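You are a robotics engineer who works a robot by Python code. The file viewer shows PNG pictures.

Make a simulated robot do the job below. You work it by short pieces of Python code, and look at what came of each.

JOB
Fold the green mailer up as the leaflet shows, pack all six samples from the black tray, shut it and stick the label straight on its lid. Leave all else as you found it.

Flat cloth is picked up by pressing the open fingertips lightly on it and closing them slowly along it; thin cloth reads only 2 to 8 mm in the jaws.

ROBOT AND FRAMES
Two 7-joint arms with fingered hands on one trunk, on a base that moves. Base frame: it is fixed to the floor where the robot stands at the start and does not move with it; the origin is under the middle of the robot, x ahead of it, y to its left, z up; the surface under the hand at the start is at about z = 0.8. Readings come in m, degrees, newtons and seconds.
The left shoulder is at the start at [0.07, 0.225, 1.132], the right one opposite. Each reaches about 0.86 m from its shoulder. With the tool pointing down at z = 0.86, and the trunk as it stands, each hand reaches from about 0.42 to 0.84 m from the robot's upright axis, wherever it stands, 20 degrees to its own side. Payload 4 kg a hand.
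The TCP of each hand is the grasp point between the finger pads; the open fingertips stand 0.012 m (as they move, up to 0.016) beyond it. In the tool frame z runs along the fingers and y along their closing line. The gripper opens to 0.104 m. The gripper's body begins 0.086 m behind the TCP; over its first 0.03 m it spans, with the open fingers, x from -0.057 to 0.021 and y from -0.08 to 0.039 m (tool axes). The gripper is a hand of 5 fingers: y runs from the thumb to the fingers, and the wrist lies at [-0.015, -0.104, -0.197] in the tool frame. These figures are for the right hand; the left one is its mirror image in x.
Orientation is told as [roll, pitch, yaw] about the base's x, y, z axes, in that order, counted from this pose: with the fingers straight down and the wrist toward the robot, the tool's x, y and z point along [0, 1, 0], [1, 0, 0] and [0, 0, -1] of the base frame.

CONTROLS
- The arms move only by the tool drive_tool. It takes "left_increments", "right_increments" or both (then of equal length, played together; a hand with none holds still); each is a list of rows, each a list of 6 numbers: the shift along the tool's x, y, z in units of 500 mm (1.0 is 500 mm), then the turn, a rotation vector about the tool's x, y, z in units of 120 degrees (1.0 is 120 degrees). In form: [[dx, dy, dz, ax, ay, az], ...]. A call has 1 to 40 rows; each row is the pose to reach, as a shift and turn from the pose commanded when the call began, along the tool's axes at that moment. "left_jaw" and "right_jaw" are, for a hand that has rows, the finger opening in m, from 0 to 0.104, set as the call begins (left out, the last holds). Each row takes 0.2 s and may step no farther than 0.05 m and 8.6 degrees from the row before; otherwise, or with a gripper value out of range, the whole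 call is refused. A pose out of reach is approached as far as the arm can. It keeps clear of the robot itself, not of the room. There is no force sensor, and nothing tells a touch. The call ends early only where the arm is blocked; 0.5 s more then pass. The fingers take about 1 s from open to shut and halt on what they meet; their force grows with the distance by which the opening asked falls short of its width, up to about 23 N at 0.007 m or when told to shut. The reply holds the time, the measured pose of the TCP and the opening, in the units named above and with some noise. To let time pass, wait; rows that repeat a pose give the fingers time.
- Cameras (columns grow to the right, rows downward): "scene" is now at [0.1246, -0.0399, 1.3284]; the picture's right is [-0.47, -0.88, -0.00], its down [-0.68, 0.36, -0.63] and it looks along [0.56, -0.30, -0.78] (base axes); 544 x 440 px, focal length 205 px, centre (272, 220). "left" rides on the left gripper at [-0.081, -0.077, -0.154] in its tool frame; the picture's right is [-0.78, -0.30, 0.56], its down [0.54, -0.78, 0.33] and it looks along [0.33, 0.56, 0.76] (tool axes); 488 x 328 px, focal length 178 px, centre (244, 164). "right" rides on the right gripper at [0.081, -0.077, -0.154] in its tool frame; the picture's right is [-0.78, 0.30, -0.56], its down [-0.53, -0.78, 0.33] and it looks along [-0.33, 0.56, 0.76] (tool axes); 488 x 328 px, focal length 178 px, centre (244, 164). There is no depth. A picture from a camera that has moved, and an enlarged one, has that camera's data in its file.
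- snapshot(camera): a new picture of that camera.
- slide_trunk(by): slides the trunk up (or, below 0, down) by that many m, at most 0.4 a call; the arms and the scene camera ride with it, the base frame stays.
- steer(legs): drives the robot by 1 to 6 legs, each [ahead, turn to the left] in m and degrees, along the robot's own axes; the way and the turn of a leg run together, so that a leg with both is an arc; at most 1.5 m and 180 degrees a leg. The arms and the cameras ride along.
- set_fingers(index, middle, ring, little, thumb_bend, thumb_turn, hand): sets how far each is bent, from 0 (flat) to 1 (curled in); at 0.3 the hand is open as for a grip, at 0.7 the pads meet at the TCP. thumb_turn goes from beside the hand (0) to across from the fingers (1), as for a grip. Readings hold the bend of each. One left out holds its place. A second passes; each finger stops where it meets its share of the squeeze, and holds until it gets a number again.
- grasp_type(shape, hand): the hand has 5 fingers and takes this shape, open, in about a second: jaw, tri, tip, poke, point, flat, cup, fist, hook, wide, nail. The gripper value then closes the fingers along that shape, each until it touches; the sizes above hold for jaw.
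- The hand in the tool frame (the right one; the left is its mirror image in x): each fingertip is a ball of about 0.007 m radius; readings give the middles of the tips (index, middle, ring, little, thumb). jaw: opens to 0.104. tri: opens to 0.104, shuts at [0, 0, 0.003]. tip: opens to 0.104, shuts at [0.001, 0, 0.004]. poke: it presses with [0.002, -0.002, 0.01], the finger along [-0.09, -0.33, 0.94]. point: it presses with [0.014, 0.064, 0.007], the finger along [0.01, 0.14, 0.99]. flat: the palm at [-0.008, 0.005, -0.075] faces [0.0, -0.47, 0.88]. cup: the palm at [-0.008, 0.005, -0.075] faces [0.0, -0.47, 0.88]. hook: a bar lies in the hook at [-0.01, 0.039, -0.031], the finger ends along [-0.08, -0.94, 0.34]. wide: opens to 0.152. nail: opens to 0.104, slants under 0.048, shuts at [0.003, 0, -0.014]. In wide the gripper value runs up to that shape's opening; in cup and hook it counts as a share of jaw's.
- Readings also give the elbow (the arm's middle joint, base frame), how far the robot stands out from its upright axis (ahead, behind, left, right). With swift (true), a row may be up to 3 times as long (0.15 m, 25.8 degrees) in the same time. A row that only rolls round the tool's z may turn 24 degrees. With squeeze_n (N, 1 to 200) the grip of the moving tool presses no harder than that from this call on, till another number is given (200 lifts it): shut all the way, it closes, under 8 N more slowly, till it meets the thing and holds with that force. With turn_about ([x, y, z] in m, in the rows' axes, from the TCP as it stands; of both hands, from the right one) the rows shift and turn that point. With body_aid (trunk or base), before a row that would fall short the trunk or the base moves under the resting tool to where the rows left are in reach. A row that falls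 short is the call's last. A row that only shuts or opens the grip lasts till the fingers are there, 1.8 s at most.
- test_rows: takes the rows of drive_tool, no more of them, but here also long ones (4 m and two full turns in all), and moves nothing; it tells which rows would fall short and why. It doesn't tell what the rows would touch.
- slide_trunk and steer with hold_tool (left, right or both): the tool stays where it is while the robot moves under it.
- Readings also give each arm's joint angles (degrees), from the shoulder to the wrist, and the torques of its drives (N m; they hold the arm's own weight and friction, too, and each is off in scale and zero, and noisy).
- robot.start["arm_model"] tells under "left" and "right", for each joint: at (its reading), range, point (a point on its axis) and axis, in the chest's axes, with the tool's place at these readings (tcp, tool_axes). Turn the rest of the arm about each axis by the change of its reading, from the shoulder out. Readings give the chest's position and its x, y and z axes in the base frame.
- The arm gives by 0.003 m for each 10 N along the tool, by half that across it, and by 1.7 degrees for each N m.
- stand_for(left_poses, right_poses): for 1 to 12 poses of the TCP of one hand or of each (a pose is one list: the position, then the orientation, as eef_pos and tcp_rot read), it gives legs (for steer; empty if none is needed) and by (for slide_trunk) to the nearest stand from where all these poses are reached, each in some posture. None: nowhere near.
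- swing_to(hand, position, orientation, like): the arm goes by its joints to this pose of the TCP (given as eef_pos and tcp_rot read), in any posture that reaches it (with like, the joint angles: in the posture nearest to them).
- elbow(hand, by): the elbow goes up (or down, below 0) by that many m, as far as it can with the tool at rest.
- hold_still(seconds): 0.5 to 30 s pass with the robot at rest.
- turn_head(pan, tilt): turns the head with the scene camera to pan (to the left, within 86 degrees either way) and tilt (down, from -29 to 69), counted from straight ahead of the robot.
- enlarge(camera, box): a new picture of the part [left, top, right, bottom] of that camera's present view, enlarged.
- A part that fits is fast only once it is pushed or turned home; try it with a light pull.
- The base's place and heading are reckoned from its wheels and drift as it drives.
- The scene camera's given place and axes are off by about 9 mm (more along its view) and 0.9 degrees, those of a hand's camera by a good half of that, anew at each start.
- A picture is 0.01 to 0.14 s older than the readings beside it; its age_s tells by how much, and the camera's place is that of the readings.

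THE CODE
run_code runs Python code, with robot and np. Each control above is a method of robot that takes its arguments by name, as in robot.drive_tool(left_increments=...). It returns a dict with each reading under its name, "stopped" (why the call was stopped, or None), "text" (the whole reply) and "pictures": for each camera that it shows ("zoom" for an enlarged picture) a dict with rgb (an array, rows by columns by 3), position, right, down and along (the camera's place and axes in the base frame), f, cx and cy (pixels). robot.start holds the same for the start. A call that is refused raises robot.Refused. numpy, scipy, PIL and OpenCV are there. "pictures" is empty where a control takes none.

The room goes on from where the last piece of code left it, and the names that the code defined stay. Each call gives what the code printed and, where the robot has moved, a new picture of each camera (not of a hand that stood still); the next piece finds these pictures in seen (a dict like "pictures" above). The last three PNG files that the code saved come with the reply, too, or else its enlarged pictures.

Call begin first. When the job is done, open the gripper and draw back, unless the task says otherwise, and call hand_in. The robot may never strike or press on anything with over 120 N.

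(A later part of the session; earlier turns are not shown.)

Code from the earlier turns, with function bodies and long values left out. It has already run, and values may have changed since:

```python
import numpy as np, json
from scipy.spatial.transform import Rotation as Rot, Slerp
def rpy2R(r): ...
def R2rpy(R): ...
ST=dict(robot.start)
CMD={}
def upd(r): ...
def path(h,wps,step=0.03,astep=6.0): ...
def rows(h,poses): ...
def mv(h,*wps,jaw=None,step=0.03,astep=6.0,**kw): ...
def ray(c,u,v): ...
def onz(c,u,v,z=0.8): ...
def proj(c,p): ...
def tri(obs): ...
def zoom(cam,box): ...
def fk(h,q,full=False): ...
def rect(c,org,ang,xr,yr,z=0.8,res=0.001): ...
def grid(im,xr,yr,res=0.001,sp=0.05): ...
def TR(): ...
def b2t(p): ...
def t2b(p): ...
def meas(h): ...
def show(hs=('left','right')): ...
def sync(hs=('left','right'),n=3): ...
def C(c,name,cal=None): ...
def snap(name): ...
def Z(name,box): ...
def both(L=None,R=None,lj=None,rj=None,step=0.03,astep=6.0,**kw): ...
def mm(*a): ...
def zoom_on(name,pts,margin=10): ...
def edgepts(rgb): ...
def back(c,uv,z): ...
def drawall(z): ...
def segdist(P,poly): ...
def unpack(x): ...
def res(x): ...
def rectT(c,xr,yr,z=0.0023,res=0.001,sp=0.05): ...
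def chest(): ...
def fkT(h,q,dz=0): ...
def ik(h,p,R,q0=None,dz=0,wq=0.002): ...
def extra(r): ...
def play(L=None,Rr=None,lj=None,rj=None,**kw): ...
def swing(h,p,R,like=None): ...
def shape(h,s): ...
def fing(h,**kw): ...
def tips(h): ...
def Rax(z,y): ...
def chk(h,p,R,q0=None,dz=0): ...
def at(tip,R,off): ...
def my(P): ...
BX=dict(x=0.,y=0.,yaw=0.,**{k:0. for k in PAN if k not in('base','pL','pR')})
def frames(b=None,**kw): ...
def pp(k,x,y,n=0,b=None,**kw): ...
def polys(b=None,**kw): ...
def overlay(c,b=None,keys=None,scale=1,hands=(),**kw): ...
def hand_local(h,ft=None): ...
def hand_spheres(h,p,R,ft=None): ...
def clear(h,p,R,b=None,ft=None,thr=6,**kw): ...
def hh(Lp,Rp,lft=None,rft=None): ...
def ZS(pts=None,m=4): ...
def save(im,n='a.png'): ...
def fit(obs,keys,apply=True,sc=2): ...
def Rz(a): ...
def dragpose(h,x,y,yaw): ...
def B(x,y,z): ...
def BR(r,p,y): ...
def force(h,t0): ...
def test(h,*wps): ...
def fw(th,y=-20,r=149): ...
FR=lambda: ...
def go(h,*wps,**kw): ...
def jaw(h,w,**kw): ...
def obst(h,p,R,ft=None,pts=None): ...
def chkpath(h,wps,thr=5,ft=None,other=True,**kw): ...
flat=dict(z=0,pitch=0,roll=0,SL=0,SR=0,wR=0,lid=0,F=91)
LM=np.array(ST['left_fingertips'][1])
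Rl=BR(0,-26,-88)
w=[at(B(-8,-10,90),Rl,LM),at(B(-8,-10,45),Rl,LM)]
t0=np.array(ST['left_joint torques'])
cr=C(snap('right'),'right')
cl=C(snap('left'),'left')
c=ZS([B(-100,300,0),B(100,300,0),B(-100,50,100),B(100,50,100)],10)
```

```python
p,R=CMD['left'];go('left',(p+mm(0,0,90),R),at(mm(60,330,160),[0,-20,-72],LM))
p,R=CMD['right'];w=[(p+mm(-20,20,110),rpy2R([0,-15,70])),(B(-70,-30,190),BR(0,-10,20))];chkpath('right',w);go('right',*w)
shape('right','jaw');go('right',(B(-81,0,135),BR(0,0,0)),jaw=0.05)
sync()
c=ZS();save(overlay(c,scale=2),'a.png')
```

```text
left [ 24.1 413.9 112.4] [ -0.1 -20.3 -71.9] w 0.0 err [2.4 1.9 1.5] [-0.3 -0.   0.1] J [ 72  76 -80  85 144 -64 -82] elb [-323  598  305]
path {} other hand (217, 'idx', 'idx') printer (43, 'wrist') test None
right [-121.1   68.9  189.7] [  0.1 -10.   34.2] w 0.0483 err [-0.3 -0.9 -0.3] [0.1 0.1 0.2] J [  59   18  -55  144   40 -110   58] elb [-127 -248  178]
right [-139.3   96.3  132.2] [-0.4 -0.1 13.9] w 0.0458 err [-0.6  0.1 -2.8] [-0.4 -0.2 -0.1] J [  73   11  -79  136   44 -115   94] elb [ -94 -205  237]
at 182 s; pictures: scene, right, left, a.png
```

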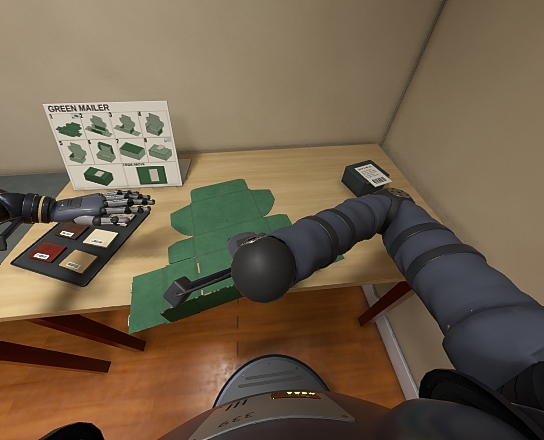

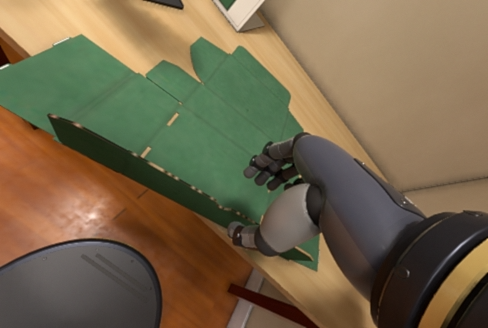

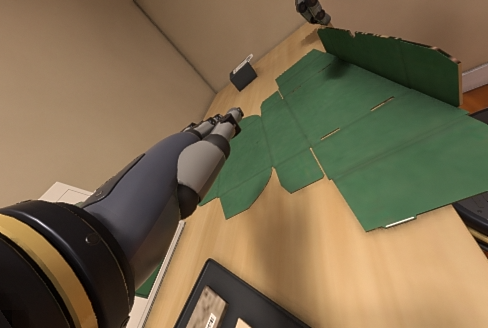

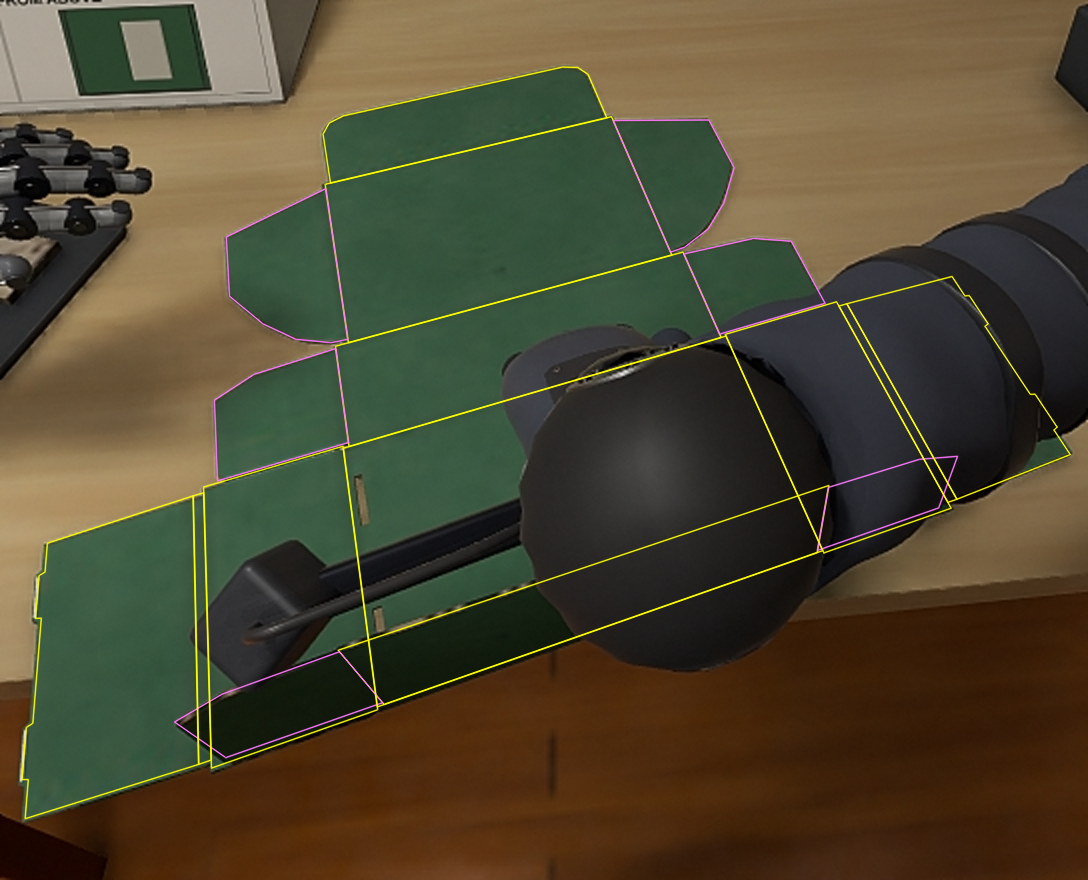

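```python
go('right',(B(-81,0,135),BR(0,0,0)),(B(-81,0,48),BR(0,0,0)))
jaw('right',0.0,squeeze_n=200)
p,R=CMD['right'];go('right',(p+mm(5,0,40),BR(0,3,0)),(mm(-95,28,130),[0,7,7]),(mm(-90,28,165),[0,11,8]),step=0.012,astep=2)
upd(robot.hold_still(seconds=0.5))
cr=C(snap('right'),'right');cl=C(snap('left'),'left')
BX.update(x=-30,y=45,z=100,pitch=17,B=0,lid=5,yaw=14)
save(overlay(cr,scale=2),'a.png');save(overlay(cl,scale=2),'b.png')
```

```text
right [-134.9   95.2   50.1] [ 0.3 -0.1 14. ] w 0.05 err [ 3.8 -1.   2.1] [ 0.3 -0.   0. ] J [  75   14  -98  133   35 -100  102] elb [ -97 -223  246]
right w 0.0023 [0.71, 0.71, 0.71, 0.71, 0.68, 1.0]
right [-89.5  28.4 165.9] [ 0.3 10.8  7.9] w 0.0009 err [0.5 0.4 0.9] [ 0.3 -0.2 -0.1] J [ 89  28 -80 130  69 -99  91] elb [-104 -302  337]
at 189 s; pictures: scene, right, a.png, b.png
```

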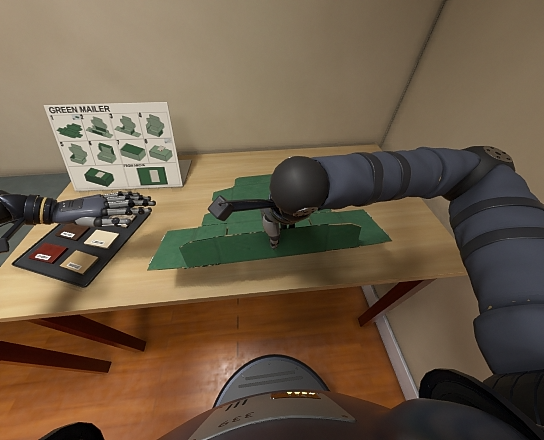

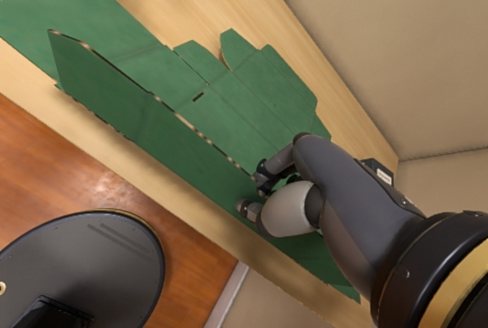

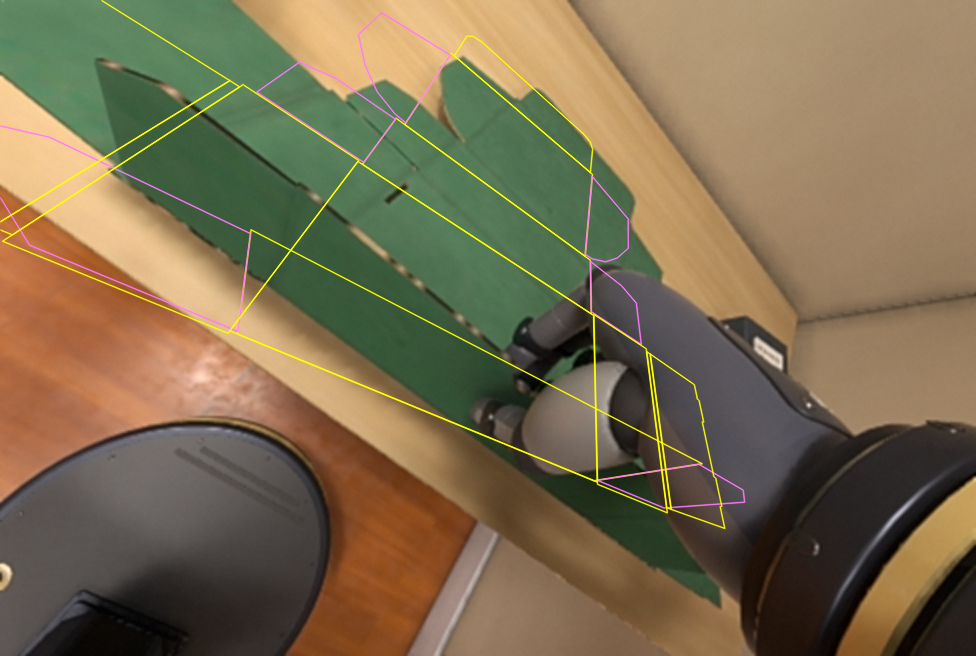

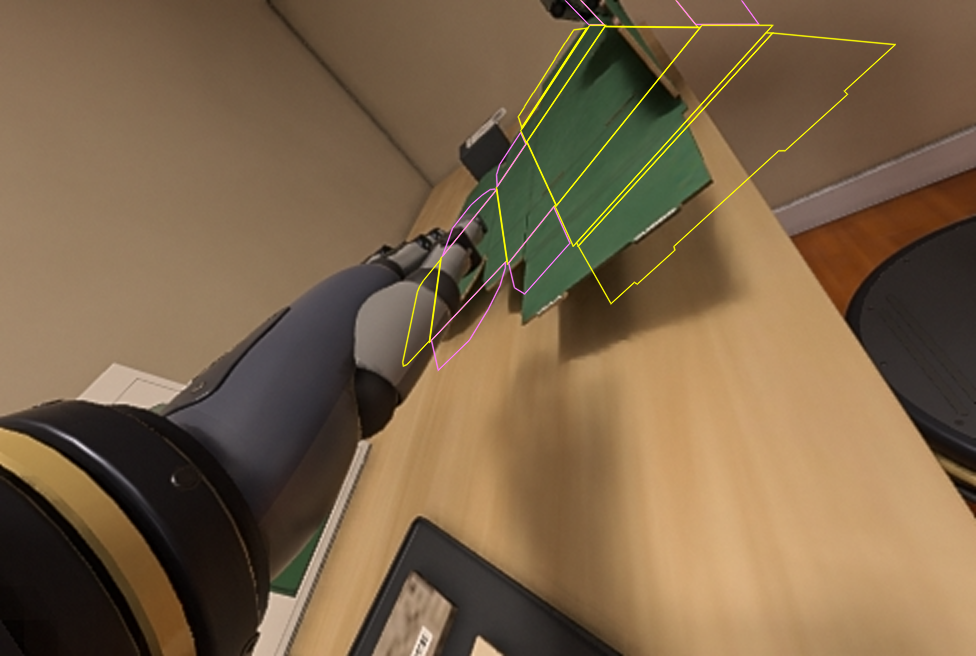

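```python
cs=C(seen['scene'],'scene')
fit([(cr,'eFL',-145,200,97,60),(cr,'base',43,120,397,194),(cr,'wL',290,187.5,461,57),(cr,'wL',231,187.5,442,70),(cr,'eBL',145,200,384,80),(cr,'eBL',84,200,347,96),(cr,'IR',-75.5,-294,720,605),(cr,'T',392,104,537,89),
(cl,'IL',75.5,294,523,322),(cl,'IL',-75.5,294,710,181),(cs,'IL',-75.5,294,294,540),(cs,'IR',-75.5,-294,782,480),(cs,'IR',75.5,-294,727,419)],['x','y','z','yaw','pitch','roll','B','lid','F'])
for a in[('eBL',84,200),('eBL',145,200),('B',162,122),('wL',198,167),('wL',231,187),('wL',290,187),('T',397,0),('IL',75,294),('IL',-75,294)]: print(a,(pp(*a)*1000).round())
tray=[onz(cs,u,v,0.008) for u,v in[(151,208),(84,286),(8,264),(88,196)]];print(np.round(np.array(tray)*1000))
```

```text
{'x': -22.4, 'y': 29.4, 'z': 96.4, 'yaw': 0.7, 'pitch': 16.0, 'roll': -1.6, 'B': -0.1, 'lid': 3.2, 'F': 83.5} res [0.0, 0.0, 2.0, -2.0, 2.0, 0.0, -2.0, -0.0, 2.0, 0.0, -2.0, 1.0, -0.0, -0.0, 1.0, 1.0, -0.0, 2.0, 1.0, -1.0, 1.0, 0.0, 1.0, 1.0, -2.0, -0.0]
('eBL', 84, 200) [ 54. 230.  69.]
('eBL', 145, 200) [113. 231.  52.]
('B', 162, 122) [131. 153.  50.]
('wL', 198, 167) [165. 199.  40.]
('wL', 231, 187) [197. 219.  32.]
('wL', 290, 187) [254. 220.  19.]
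('T', 397, 0) [362.  34.   0.]
('IL', 75, 294) [ 44. 324.  69.]
('IL', -75, 294) [-100.  322.  110.]
[[209. 443.   8.]
 [-73. 543.   8.]
 [ 20. 797.   8.]
 [300. 702.   8.]]
at 189 s; pictures: none, as the robot has not moved
```

```python
p,R=CMD['right'];go('right',(p+mm(6,-5,25),Rz(10)@Rot.from_euler('y',3,degrees=True).as_matrix()@R),step=0.012,astep=2)
LM=np.array(ST['left_fingertips'][1]);print(LM)
BX.update(x=-16,y=38,z=116,yaw=10,pitch=19.5,roll=-1.6)
w=[at(mm(130,330,100),[0,-22,-80],LM),at(mm(145,300,30),[0,-22,-80],LM)];chkpath('left',w);go('left',*w)
upd(robot.hold_still(seconds=0.5))
cr=C(snap('right'),'right');cl=C(snap('left'),'left');cs=C(snap('scene'),'scene')
save(overlay(cr,scale=2),'a.png');save(overlay(cl,scale=2),'b.png');save(overlay(cs,scale=2),'c.png')
```

```text
right [-83.9  22.8 192.3] [ 0.8 13.7 18.1] w 0.0 err [ 0.1 -0.2  2.3] [ 0.4 -0.1 -0.1] J [ 90  31 -76 126  76 -96  76] elb [-115 -313  342]
[ 0.0112  0.1063 -0.0196]
path {} other hand (295, 'idx', 'idx') printer (999,) test None
left [112.7 386.  -30. ] [ -0.2 -21.9 -79.8] w 0.0 err [-5.4 -1.9 -2. ] [0.1 0.2 0.1] J [  61   43  -73   37  141  -78 -105] elb [-189  497  220]
at 193 s; pictures: scene, right, left, a.png, b.png, c.png
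```

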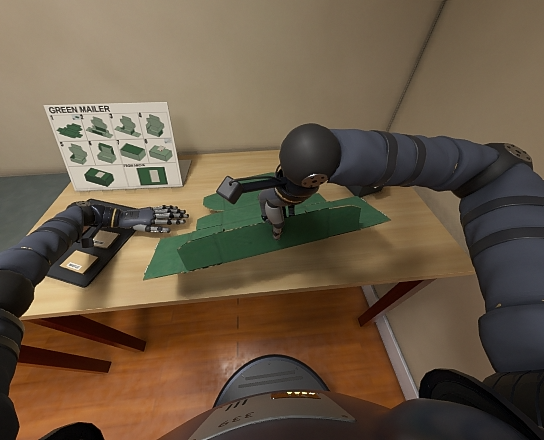

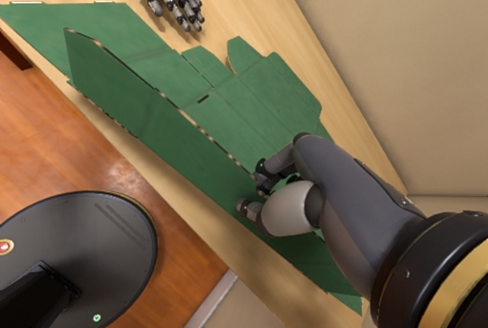

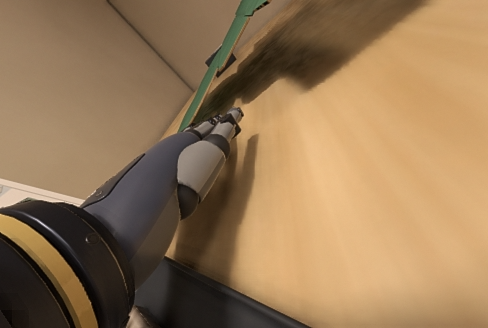

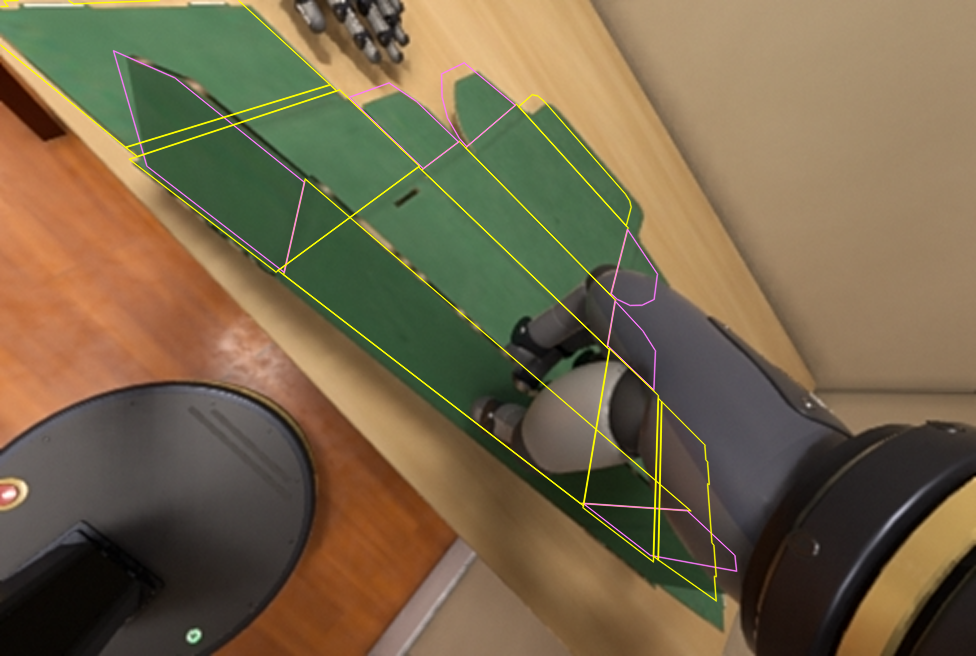

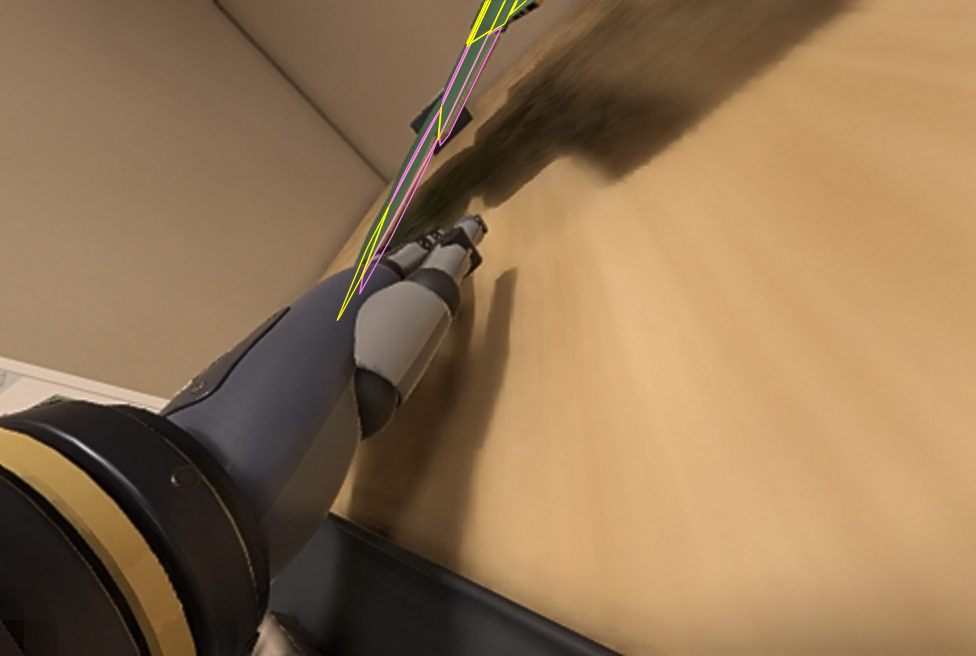

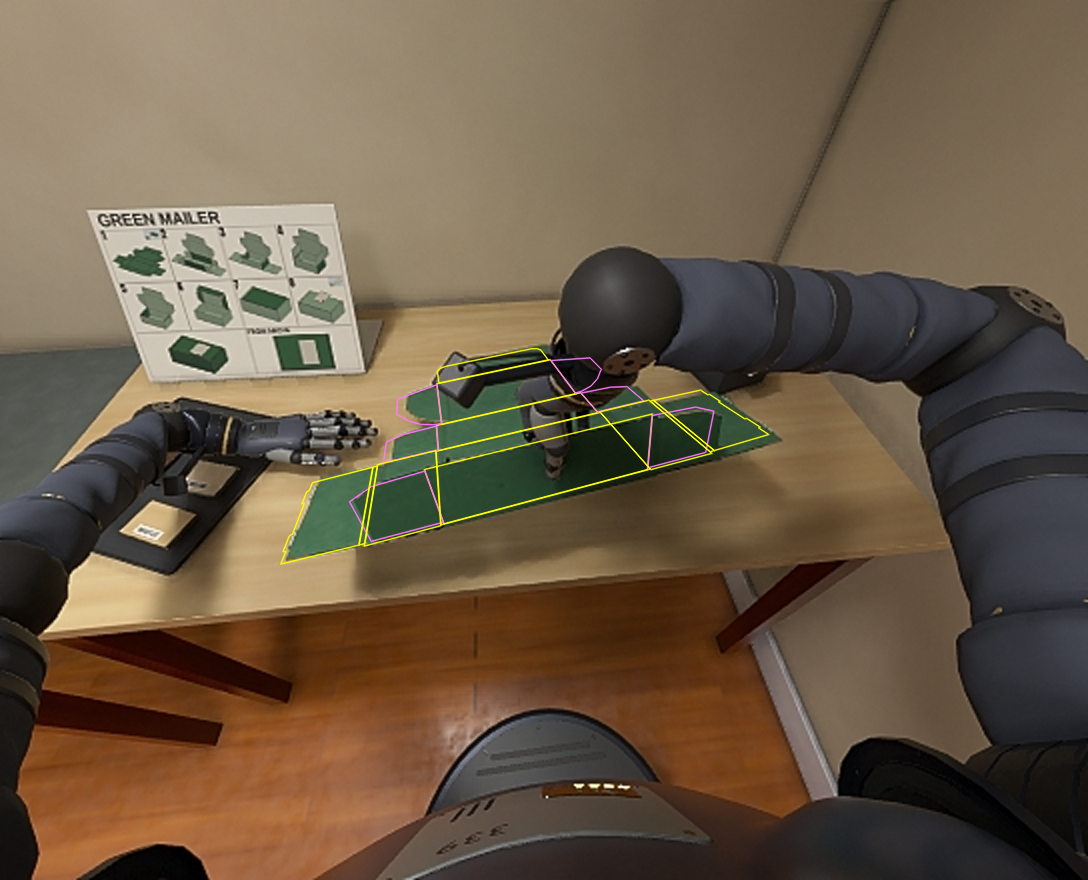

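```python
BX.update(y=26,yaw=9.5)
w=[at(mm(150,275,13),[0,-23,-80],LM),at(mm(168,160,12),[0,-24,-80],LM)];chkpath('left',w,thr=7);go('left',*w,step=0.015)
go('right',(mm(-92,23,140),[0,8,17]),(mm(-102,22,90),[0,3,17]),(mm(-106,22,50),[0,0,17]),step=0.015)
jaw('right',0.012);jaw('right',0.03)
upd(robot.hold_still(seconds=0.5))
cr=C(snap('right'),'right');cl=C(snap('left'),'left');cs=C(snap('scene'),'scene')
BX.update(x=-26,y=32,z=8,pitch=-4,B=3,lid=0,roll=2,F=91)
save(overlay(cr,scale=2),'a.png');save(overlay(cl,scale=2),'b.png');save(overlay(cs,scale=2),'c.png')
```

```text
path {'idx-table': 5, 'mid-table': 5, 'ring-table': 5, 'lit-wL': -10, 'ring-wL': 0, 'mid-wL': 6, 'palm-wL': 3} other hand (283, 'thumb', 'idx') printer (999,) test None
left [136.4 244.4 -52. ] [ -0.1 -23.6 -80.2] w 0.0 err [-5.1 -1.4 -2.9] [ 0.4  0.2 -0.2] J [ 59  34 -73  45 138 -64 -98] elb [-166  451  191]
right [-107.3   23.    49.7] [ 0.4  0.2 17.1] w 0.0 err [-1.3  1.  -0.3] [0.3 0.3 0.1] J [ 74  33 -96 138  33 -90  90] elb [-134 -328  252]
right w 0.0108 [0.66, 0.66, 0.66, 0.66, 0.66, 1.0]
right w 0.0291 [0.59, 0.58, 0.58, 0.59, 0.59, 1.0]
at 201 s; pictures: scene, right, left, a.png, b.png, c.png
```

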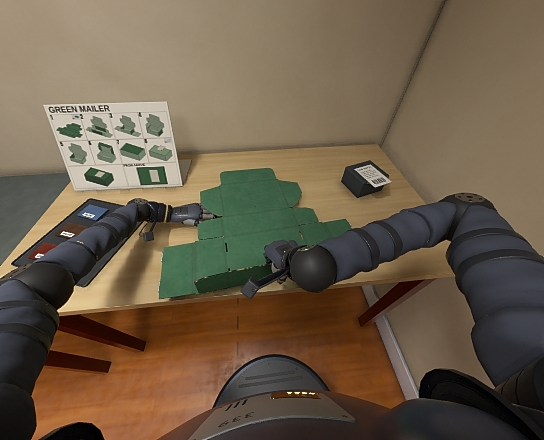

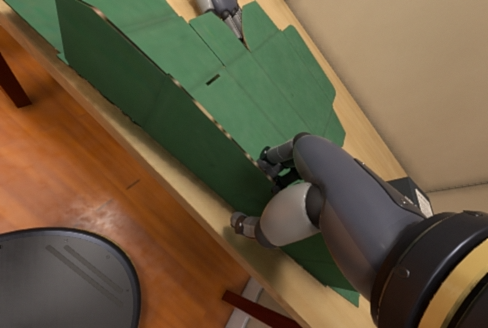

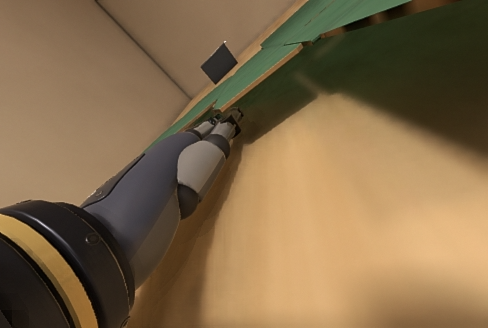

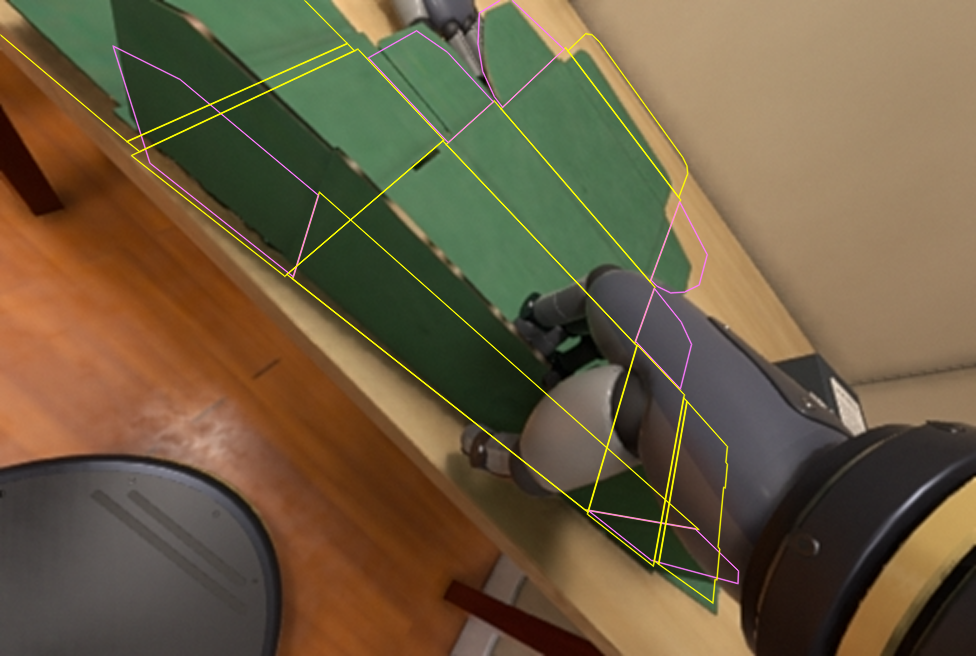

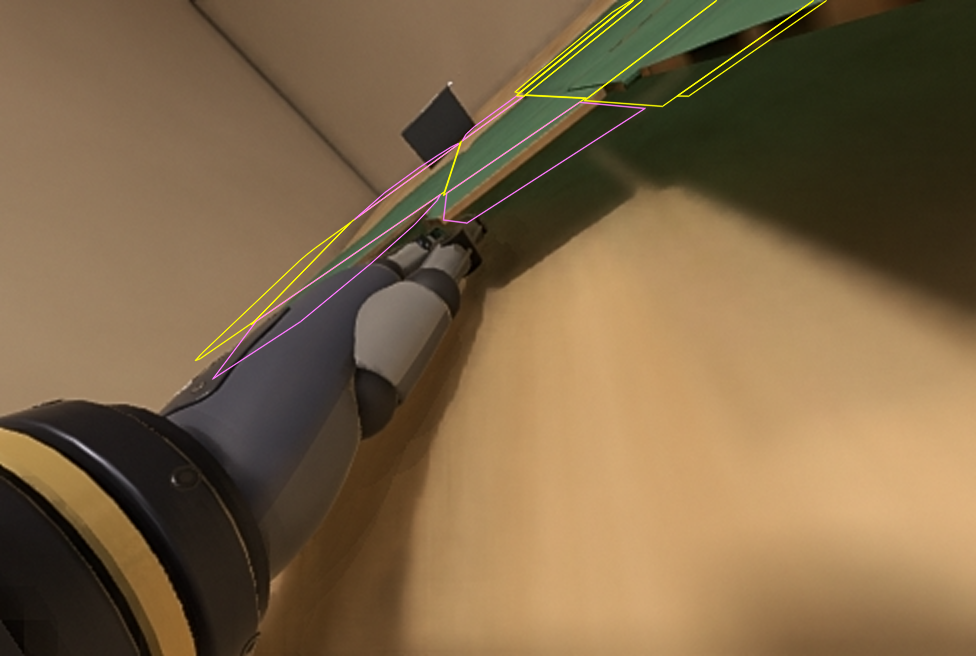

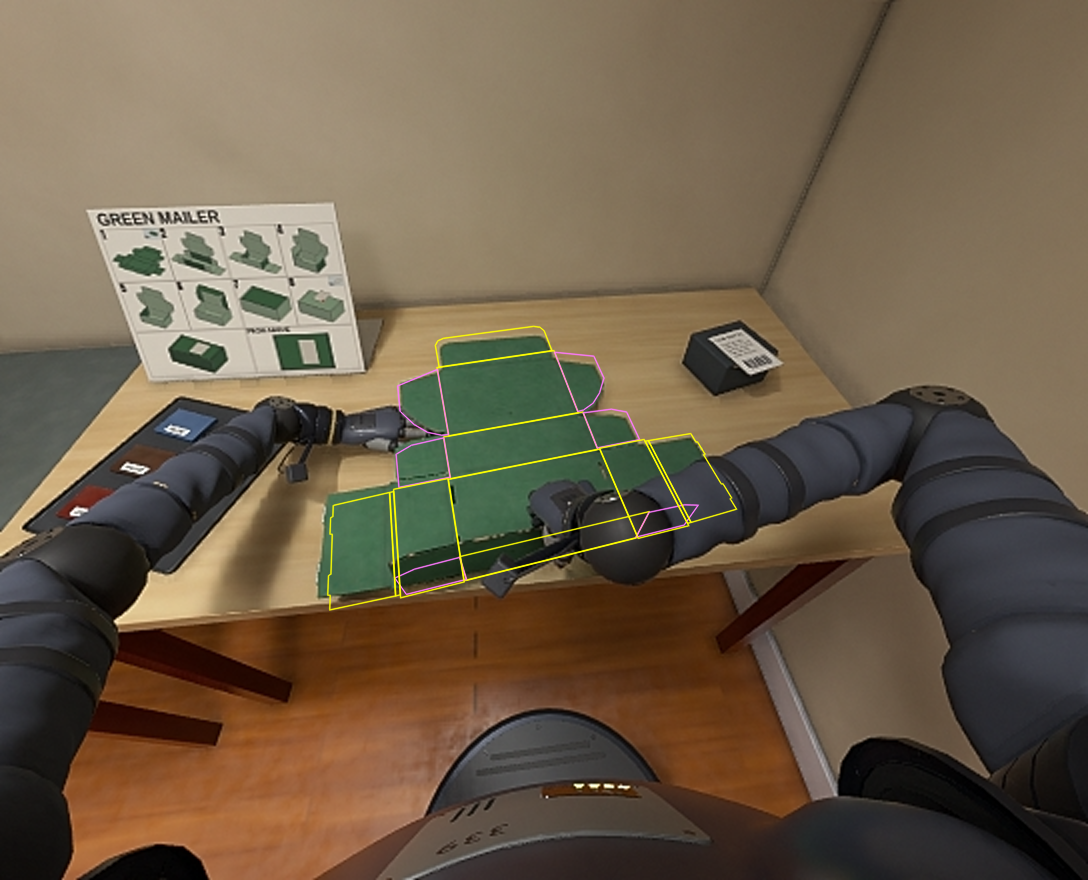

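```python
p,R=CMD['right'];go('right',(p+mm(6,0,5),R),(p+mm(8,0,85),R),step=0.012,jaw=0.04)
go('right',(mm(-50,10,160),[0,-5,60]),(mm(-25,10,130),[0,0,98]))
shape('right','wide')
cr=C(snap('right'),'right');c=ZS()
BX.update(x=-24,y=30,z=18,pitch=-2,roll=4,B=0)
save(overlay(cr,scale=2),'a.png');save(overlay(c,scale=2),'c.png')
```

```text
right [-98.2  22.7 137.2] [ 0.2 -0.1 17. ] w 0.038 err [-0.2  0.7  2.2] [ 0.2 -0.   0. ] J [ 84  32 -84 140  51 -95  87] elb [-119 -323  307]
right [-24.9   9.8 131.9] [-0.1 -0.4 98.1] w 0.038 err [ 0.1 -0.2  1.9] [ 0.4 -0.   0.1] J [ 82  41 -81 106 107 -64 -37] elb [-145 -366  303]
at 208 s; pictures: scene, right, a.png, c.png
```

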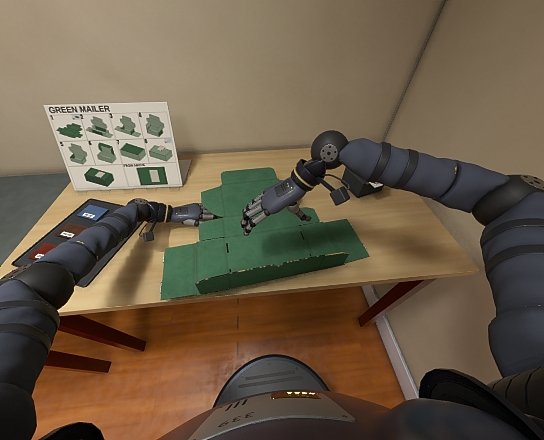

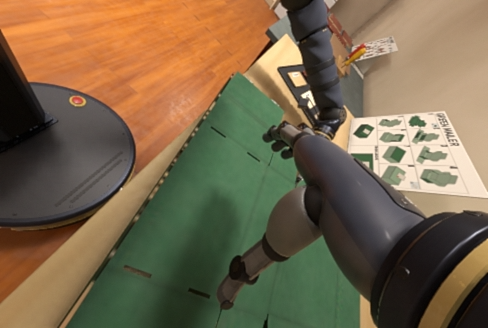

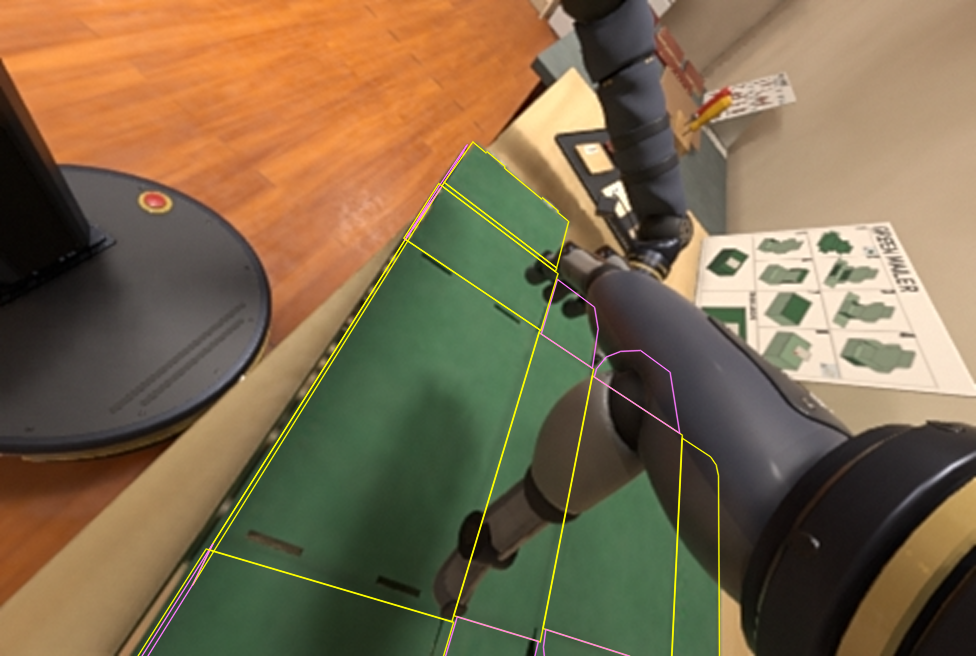

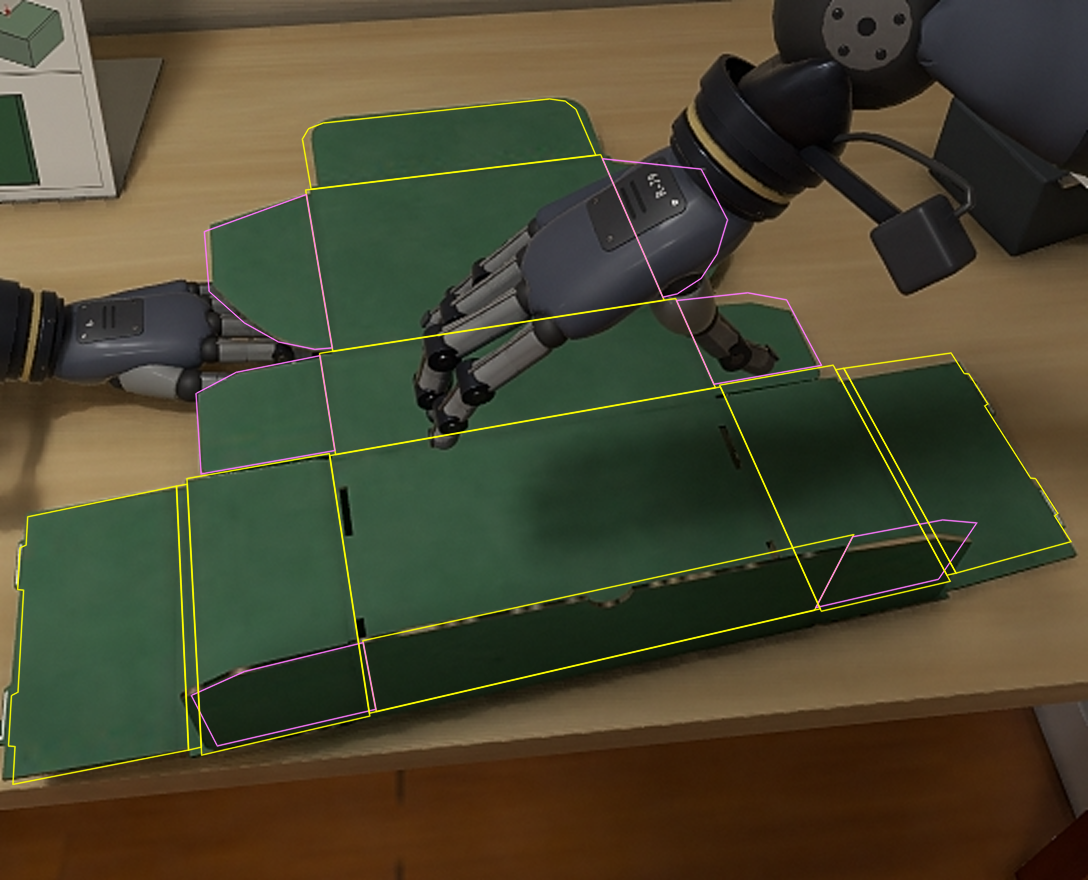

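```python
BX.update(x=-29,y=30,yaw=8.5)
print(ST['right_fingertips'])
go('right',(B(-8,5,60),BR(0,0,90)),(B(-8,5,35),BR(0,0,90)));upd(robot.hold_still(seconds=0.5));t0=np.array(ST['right_joint torques'])
for z_ in(10,-2,-9,-16):
    go('right',(B(-8,5,z_),None),step=0.007);print((tips('right')[:,2]*1000).round(1),force('right',t0).round(1))
BX.update(z=0,pitch=0,roll=0,B=15)
cr=C(snap('right'),'right');c=ZS()
save(overlay(cr,scale=2),'a.png');save(overlay(c,scale=2),'c.png')
```

```text
[[0.006, 0.0808, -0.0138], [-0.0118, 0.0803, -0.0113], [-0.0275, 0.0783, -0.012], [-0.0466, 0.0747, -0.0354], [-0.0021, -0.0821, -0.0128]]
right [-36.9  34.2  35.3] [ 0.2 -0.1 98.5] w 0.1519 err [0.7 0.4 0.3] [0.1 0.2 0. ] J [ 72  37 -86 104  97 -56 -38] elb [-144 -345  253]
right [-36.9  33.7  10.8] [ 0.2 -0.2 98.4] w 0.1519 err [ 0.7 -0.1  0.8] [ 0.2  0.2 -0.1] J [ 71  37 -88 103  96 -54 -40] elb [-144 -346  245]
[25.3 23.7 27.2 48.2 26.8] [-0.1 -0.3 -0.1]
right [-36.1  34.5   0.3] [ 0.1 -0.7 98.5] w 0.1519 err [1.6 0.7 2.3] [0.7 0.2 0. ] J [ 70  36 -88 102  96 -53 -41] elb [-149 -343  241]
[15.5 14.6 17.5 38.5 15.6] [ 1.7 -0.2  2.9]
right [-36.4  35.1  -4.6] [-0.2 -0.7 98.3] w 0.1519 err [1.3 1.4 4.4] [ 0.7 -0.1 -0.2] J [ 69  36 -88 101  95 -52 -42] elb [-148 -344  236]
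[10.6  9.8 12.7 33.8 10. ] [ 2.  -1.4  9.1]
right [-35.8  34.7  -6.5] [-0.6 -1.  98.3] w 0.1519 err [1.8 0.9 9.5] [ 1.1 -0.4 -0.2] J [ 69  36 -88 101  95 -52 -42] elb [-151 -345  235]
[ 9.1  8.8 11.4 32.6  6.4] [ 4.1 -1.9 18.7]
at 214 s; pictures: scene, right, a.png, c.png
```

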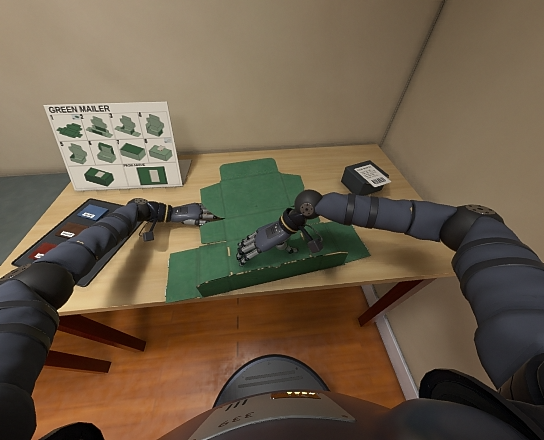

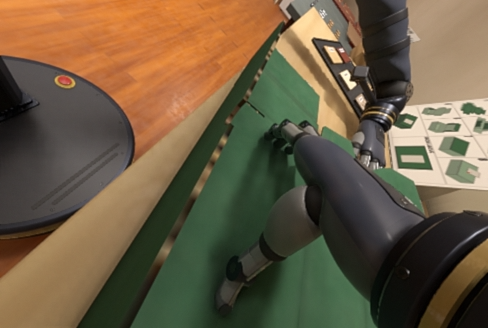

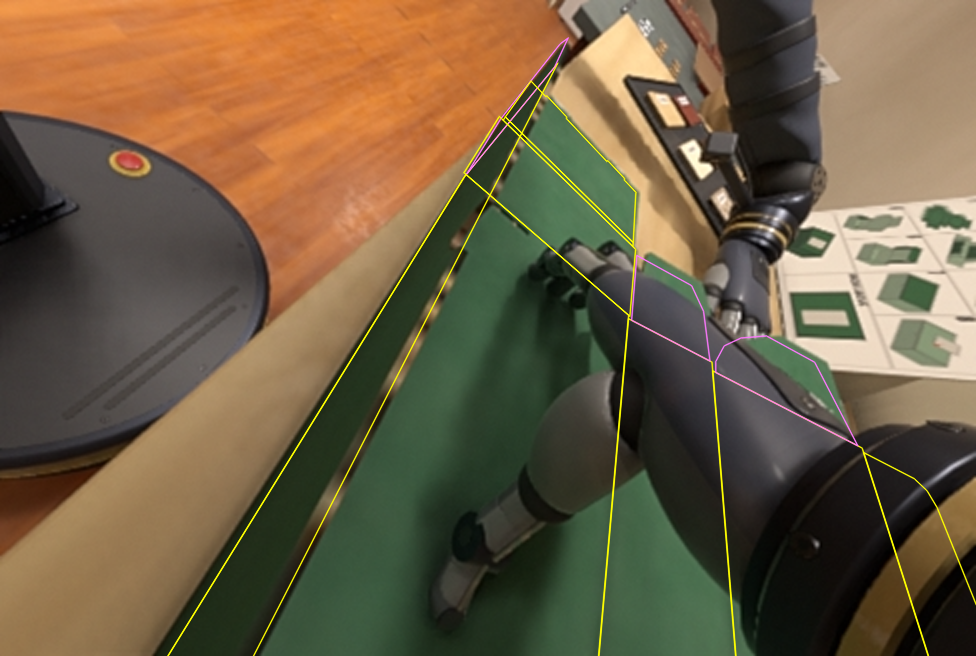

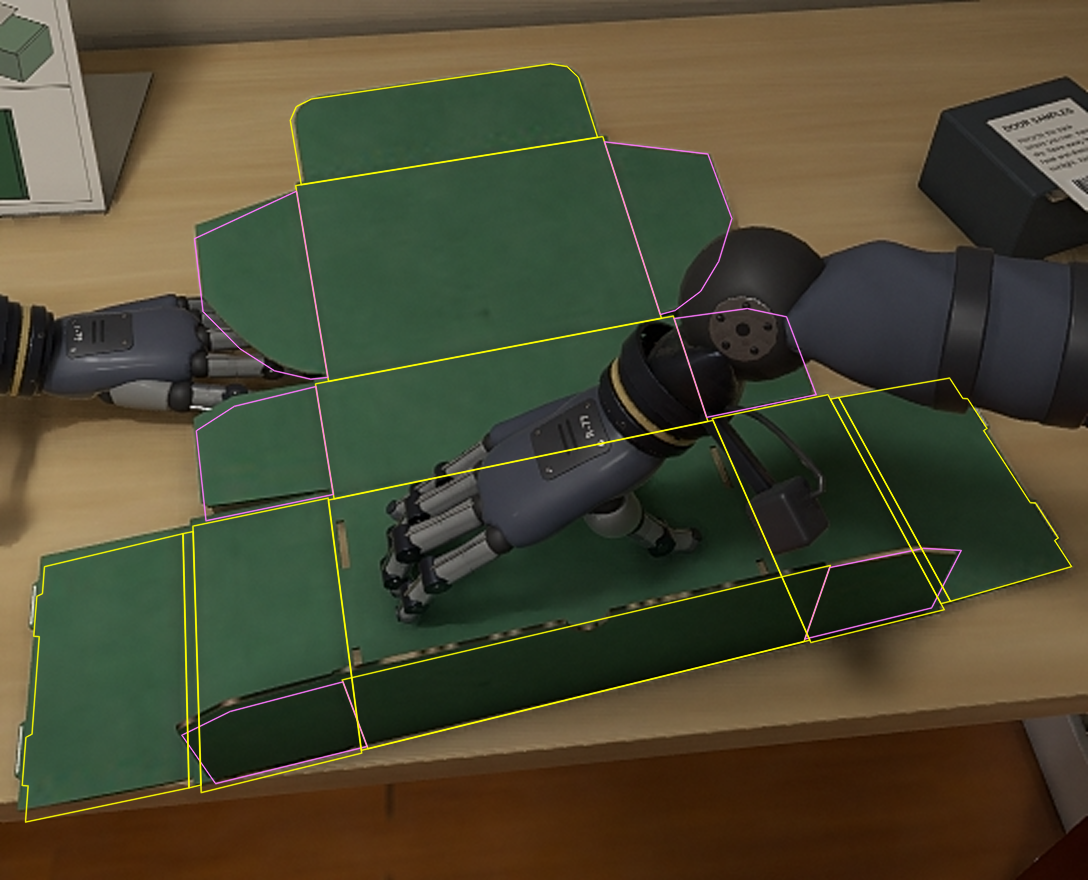

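```python
BX.update(x=-26,y=30,yaw=8)
def Rax_(ax,a): return Rot.from_rotvec(np.array(ax,float)*np.radians(a)).as_matrix()
def BRy(a,R): return Rz(BX['yaw'])@Rax_([0,1,0],a)@Rz(-BX['yaw'])@R
print(((tips('left')-B(0,0,0))@Rz(BX['yaw'])*1000).round())
w=[at(B(232,100,30),BRy(-6,BR(0,-25,-88)),LM),at(B(228,88,72),BRy(-12,BR(0,-29,-88)),LM)]
for b_ in(25,30,35): print(b_,clear('left',*w[-1],B=b_))
print(test('left',*w));chk('left',*w[-1])
```

```text
[[181. 110.   9.]
 [204. 101.   8.]
 [226. 110.  10.]
 [247. 136.  12.]
 [151. 154.  14.]]
25 {'idx-lid': -2, 'mid-lid': -7, 'ring-lid': -7, 'lit-lid': 5, 'idx-wL': -2, 'palm-wL': -8, 'mid-wL': -6, 'ring-wL': -9, 'lit-wL': -8, 'thumb-wL': 5}
30 {'idx-lid': -4, 'mid-lid': 2, 'idx-wL': -11, 'palm-wL': -11, 'mid-wL': -7, 'ring-wL': -2, 'lit-wL': -3, 'thumb-wL': -5}
35 {'idx-wL': 1, 'palm-wL': -1, 'thumb-wL': -3}
None
left [  61   34  -69   48  141  -60 -106] err 0.0 elb [-164.  455.  202.] wr [133. 414. 123.]
at 214 s; pictures: scene
```

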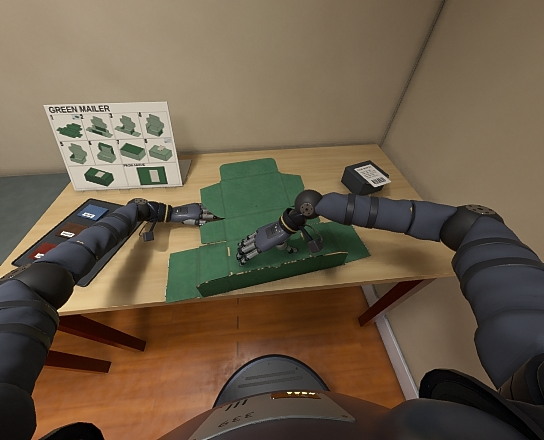

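```python
go('left',*w,step=0.012)
fing('left',middle=0.98,ring=0.98,little=0.98,thumb_bend=0.99,thumb_turn=0.86,index=0.03)
print(ST['left_bend'],ST['left_fingertips'])
BX['B']=33
cr=C(snap('right'),'right');c=ZS()
save(overlay(cr,scale=2),'a.png');save(overlay(c,scale=2),'c.png');print(clear('left',*meas('left')))
```

```text
left [172.1 228.2  -0.6] [ 13.7 -28.7 -86.9] w 0.0959 err [-4.4 -3.  -2.5] [ 0.   0.  -0.3] J [  60   34  -69   49  141  -60 -106] elb [-166  460  202]
[0.03, 0.28, 0.35, 0.47, 0.82, 0.23] [[-0.0102, 0.0913, -0.019], [0.0106, 0.0608, 0.0095], [0.0326, 0.0513, 0.0045], [0.0581, 0.0355, -0.012], [-0.0442, 0.0478, -0.0396]]
{'idx-lid': 3, 'idx-wL': -7, 'palm-wL': -7, 'mid-wL': -1, 'ring-wL': 5, 'thumb-wL': -1}
at 217 s; pictures: scene, left, a.png, c.png
```

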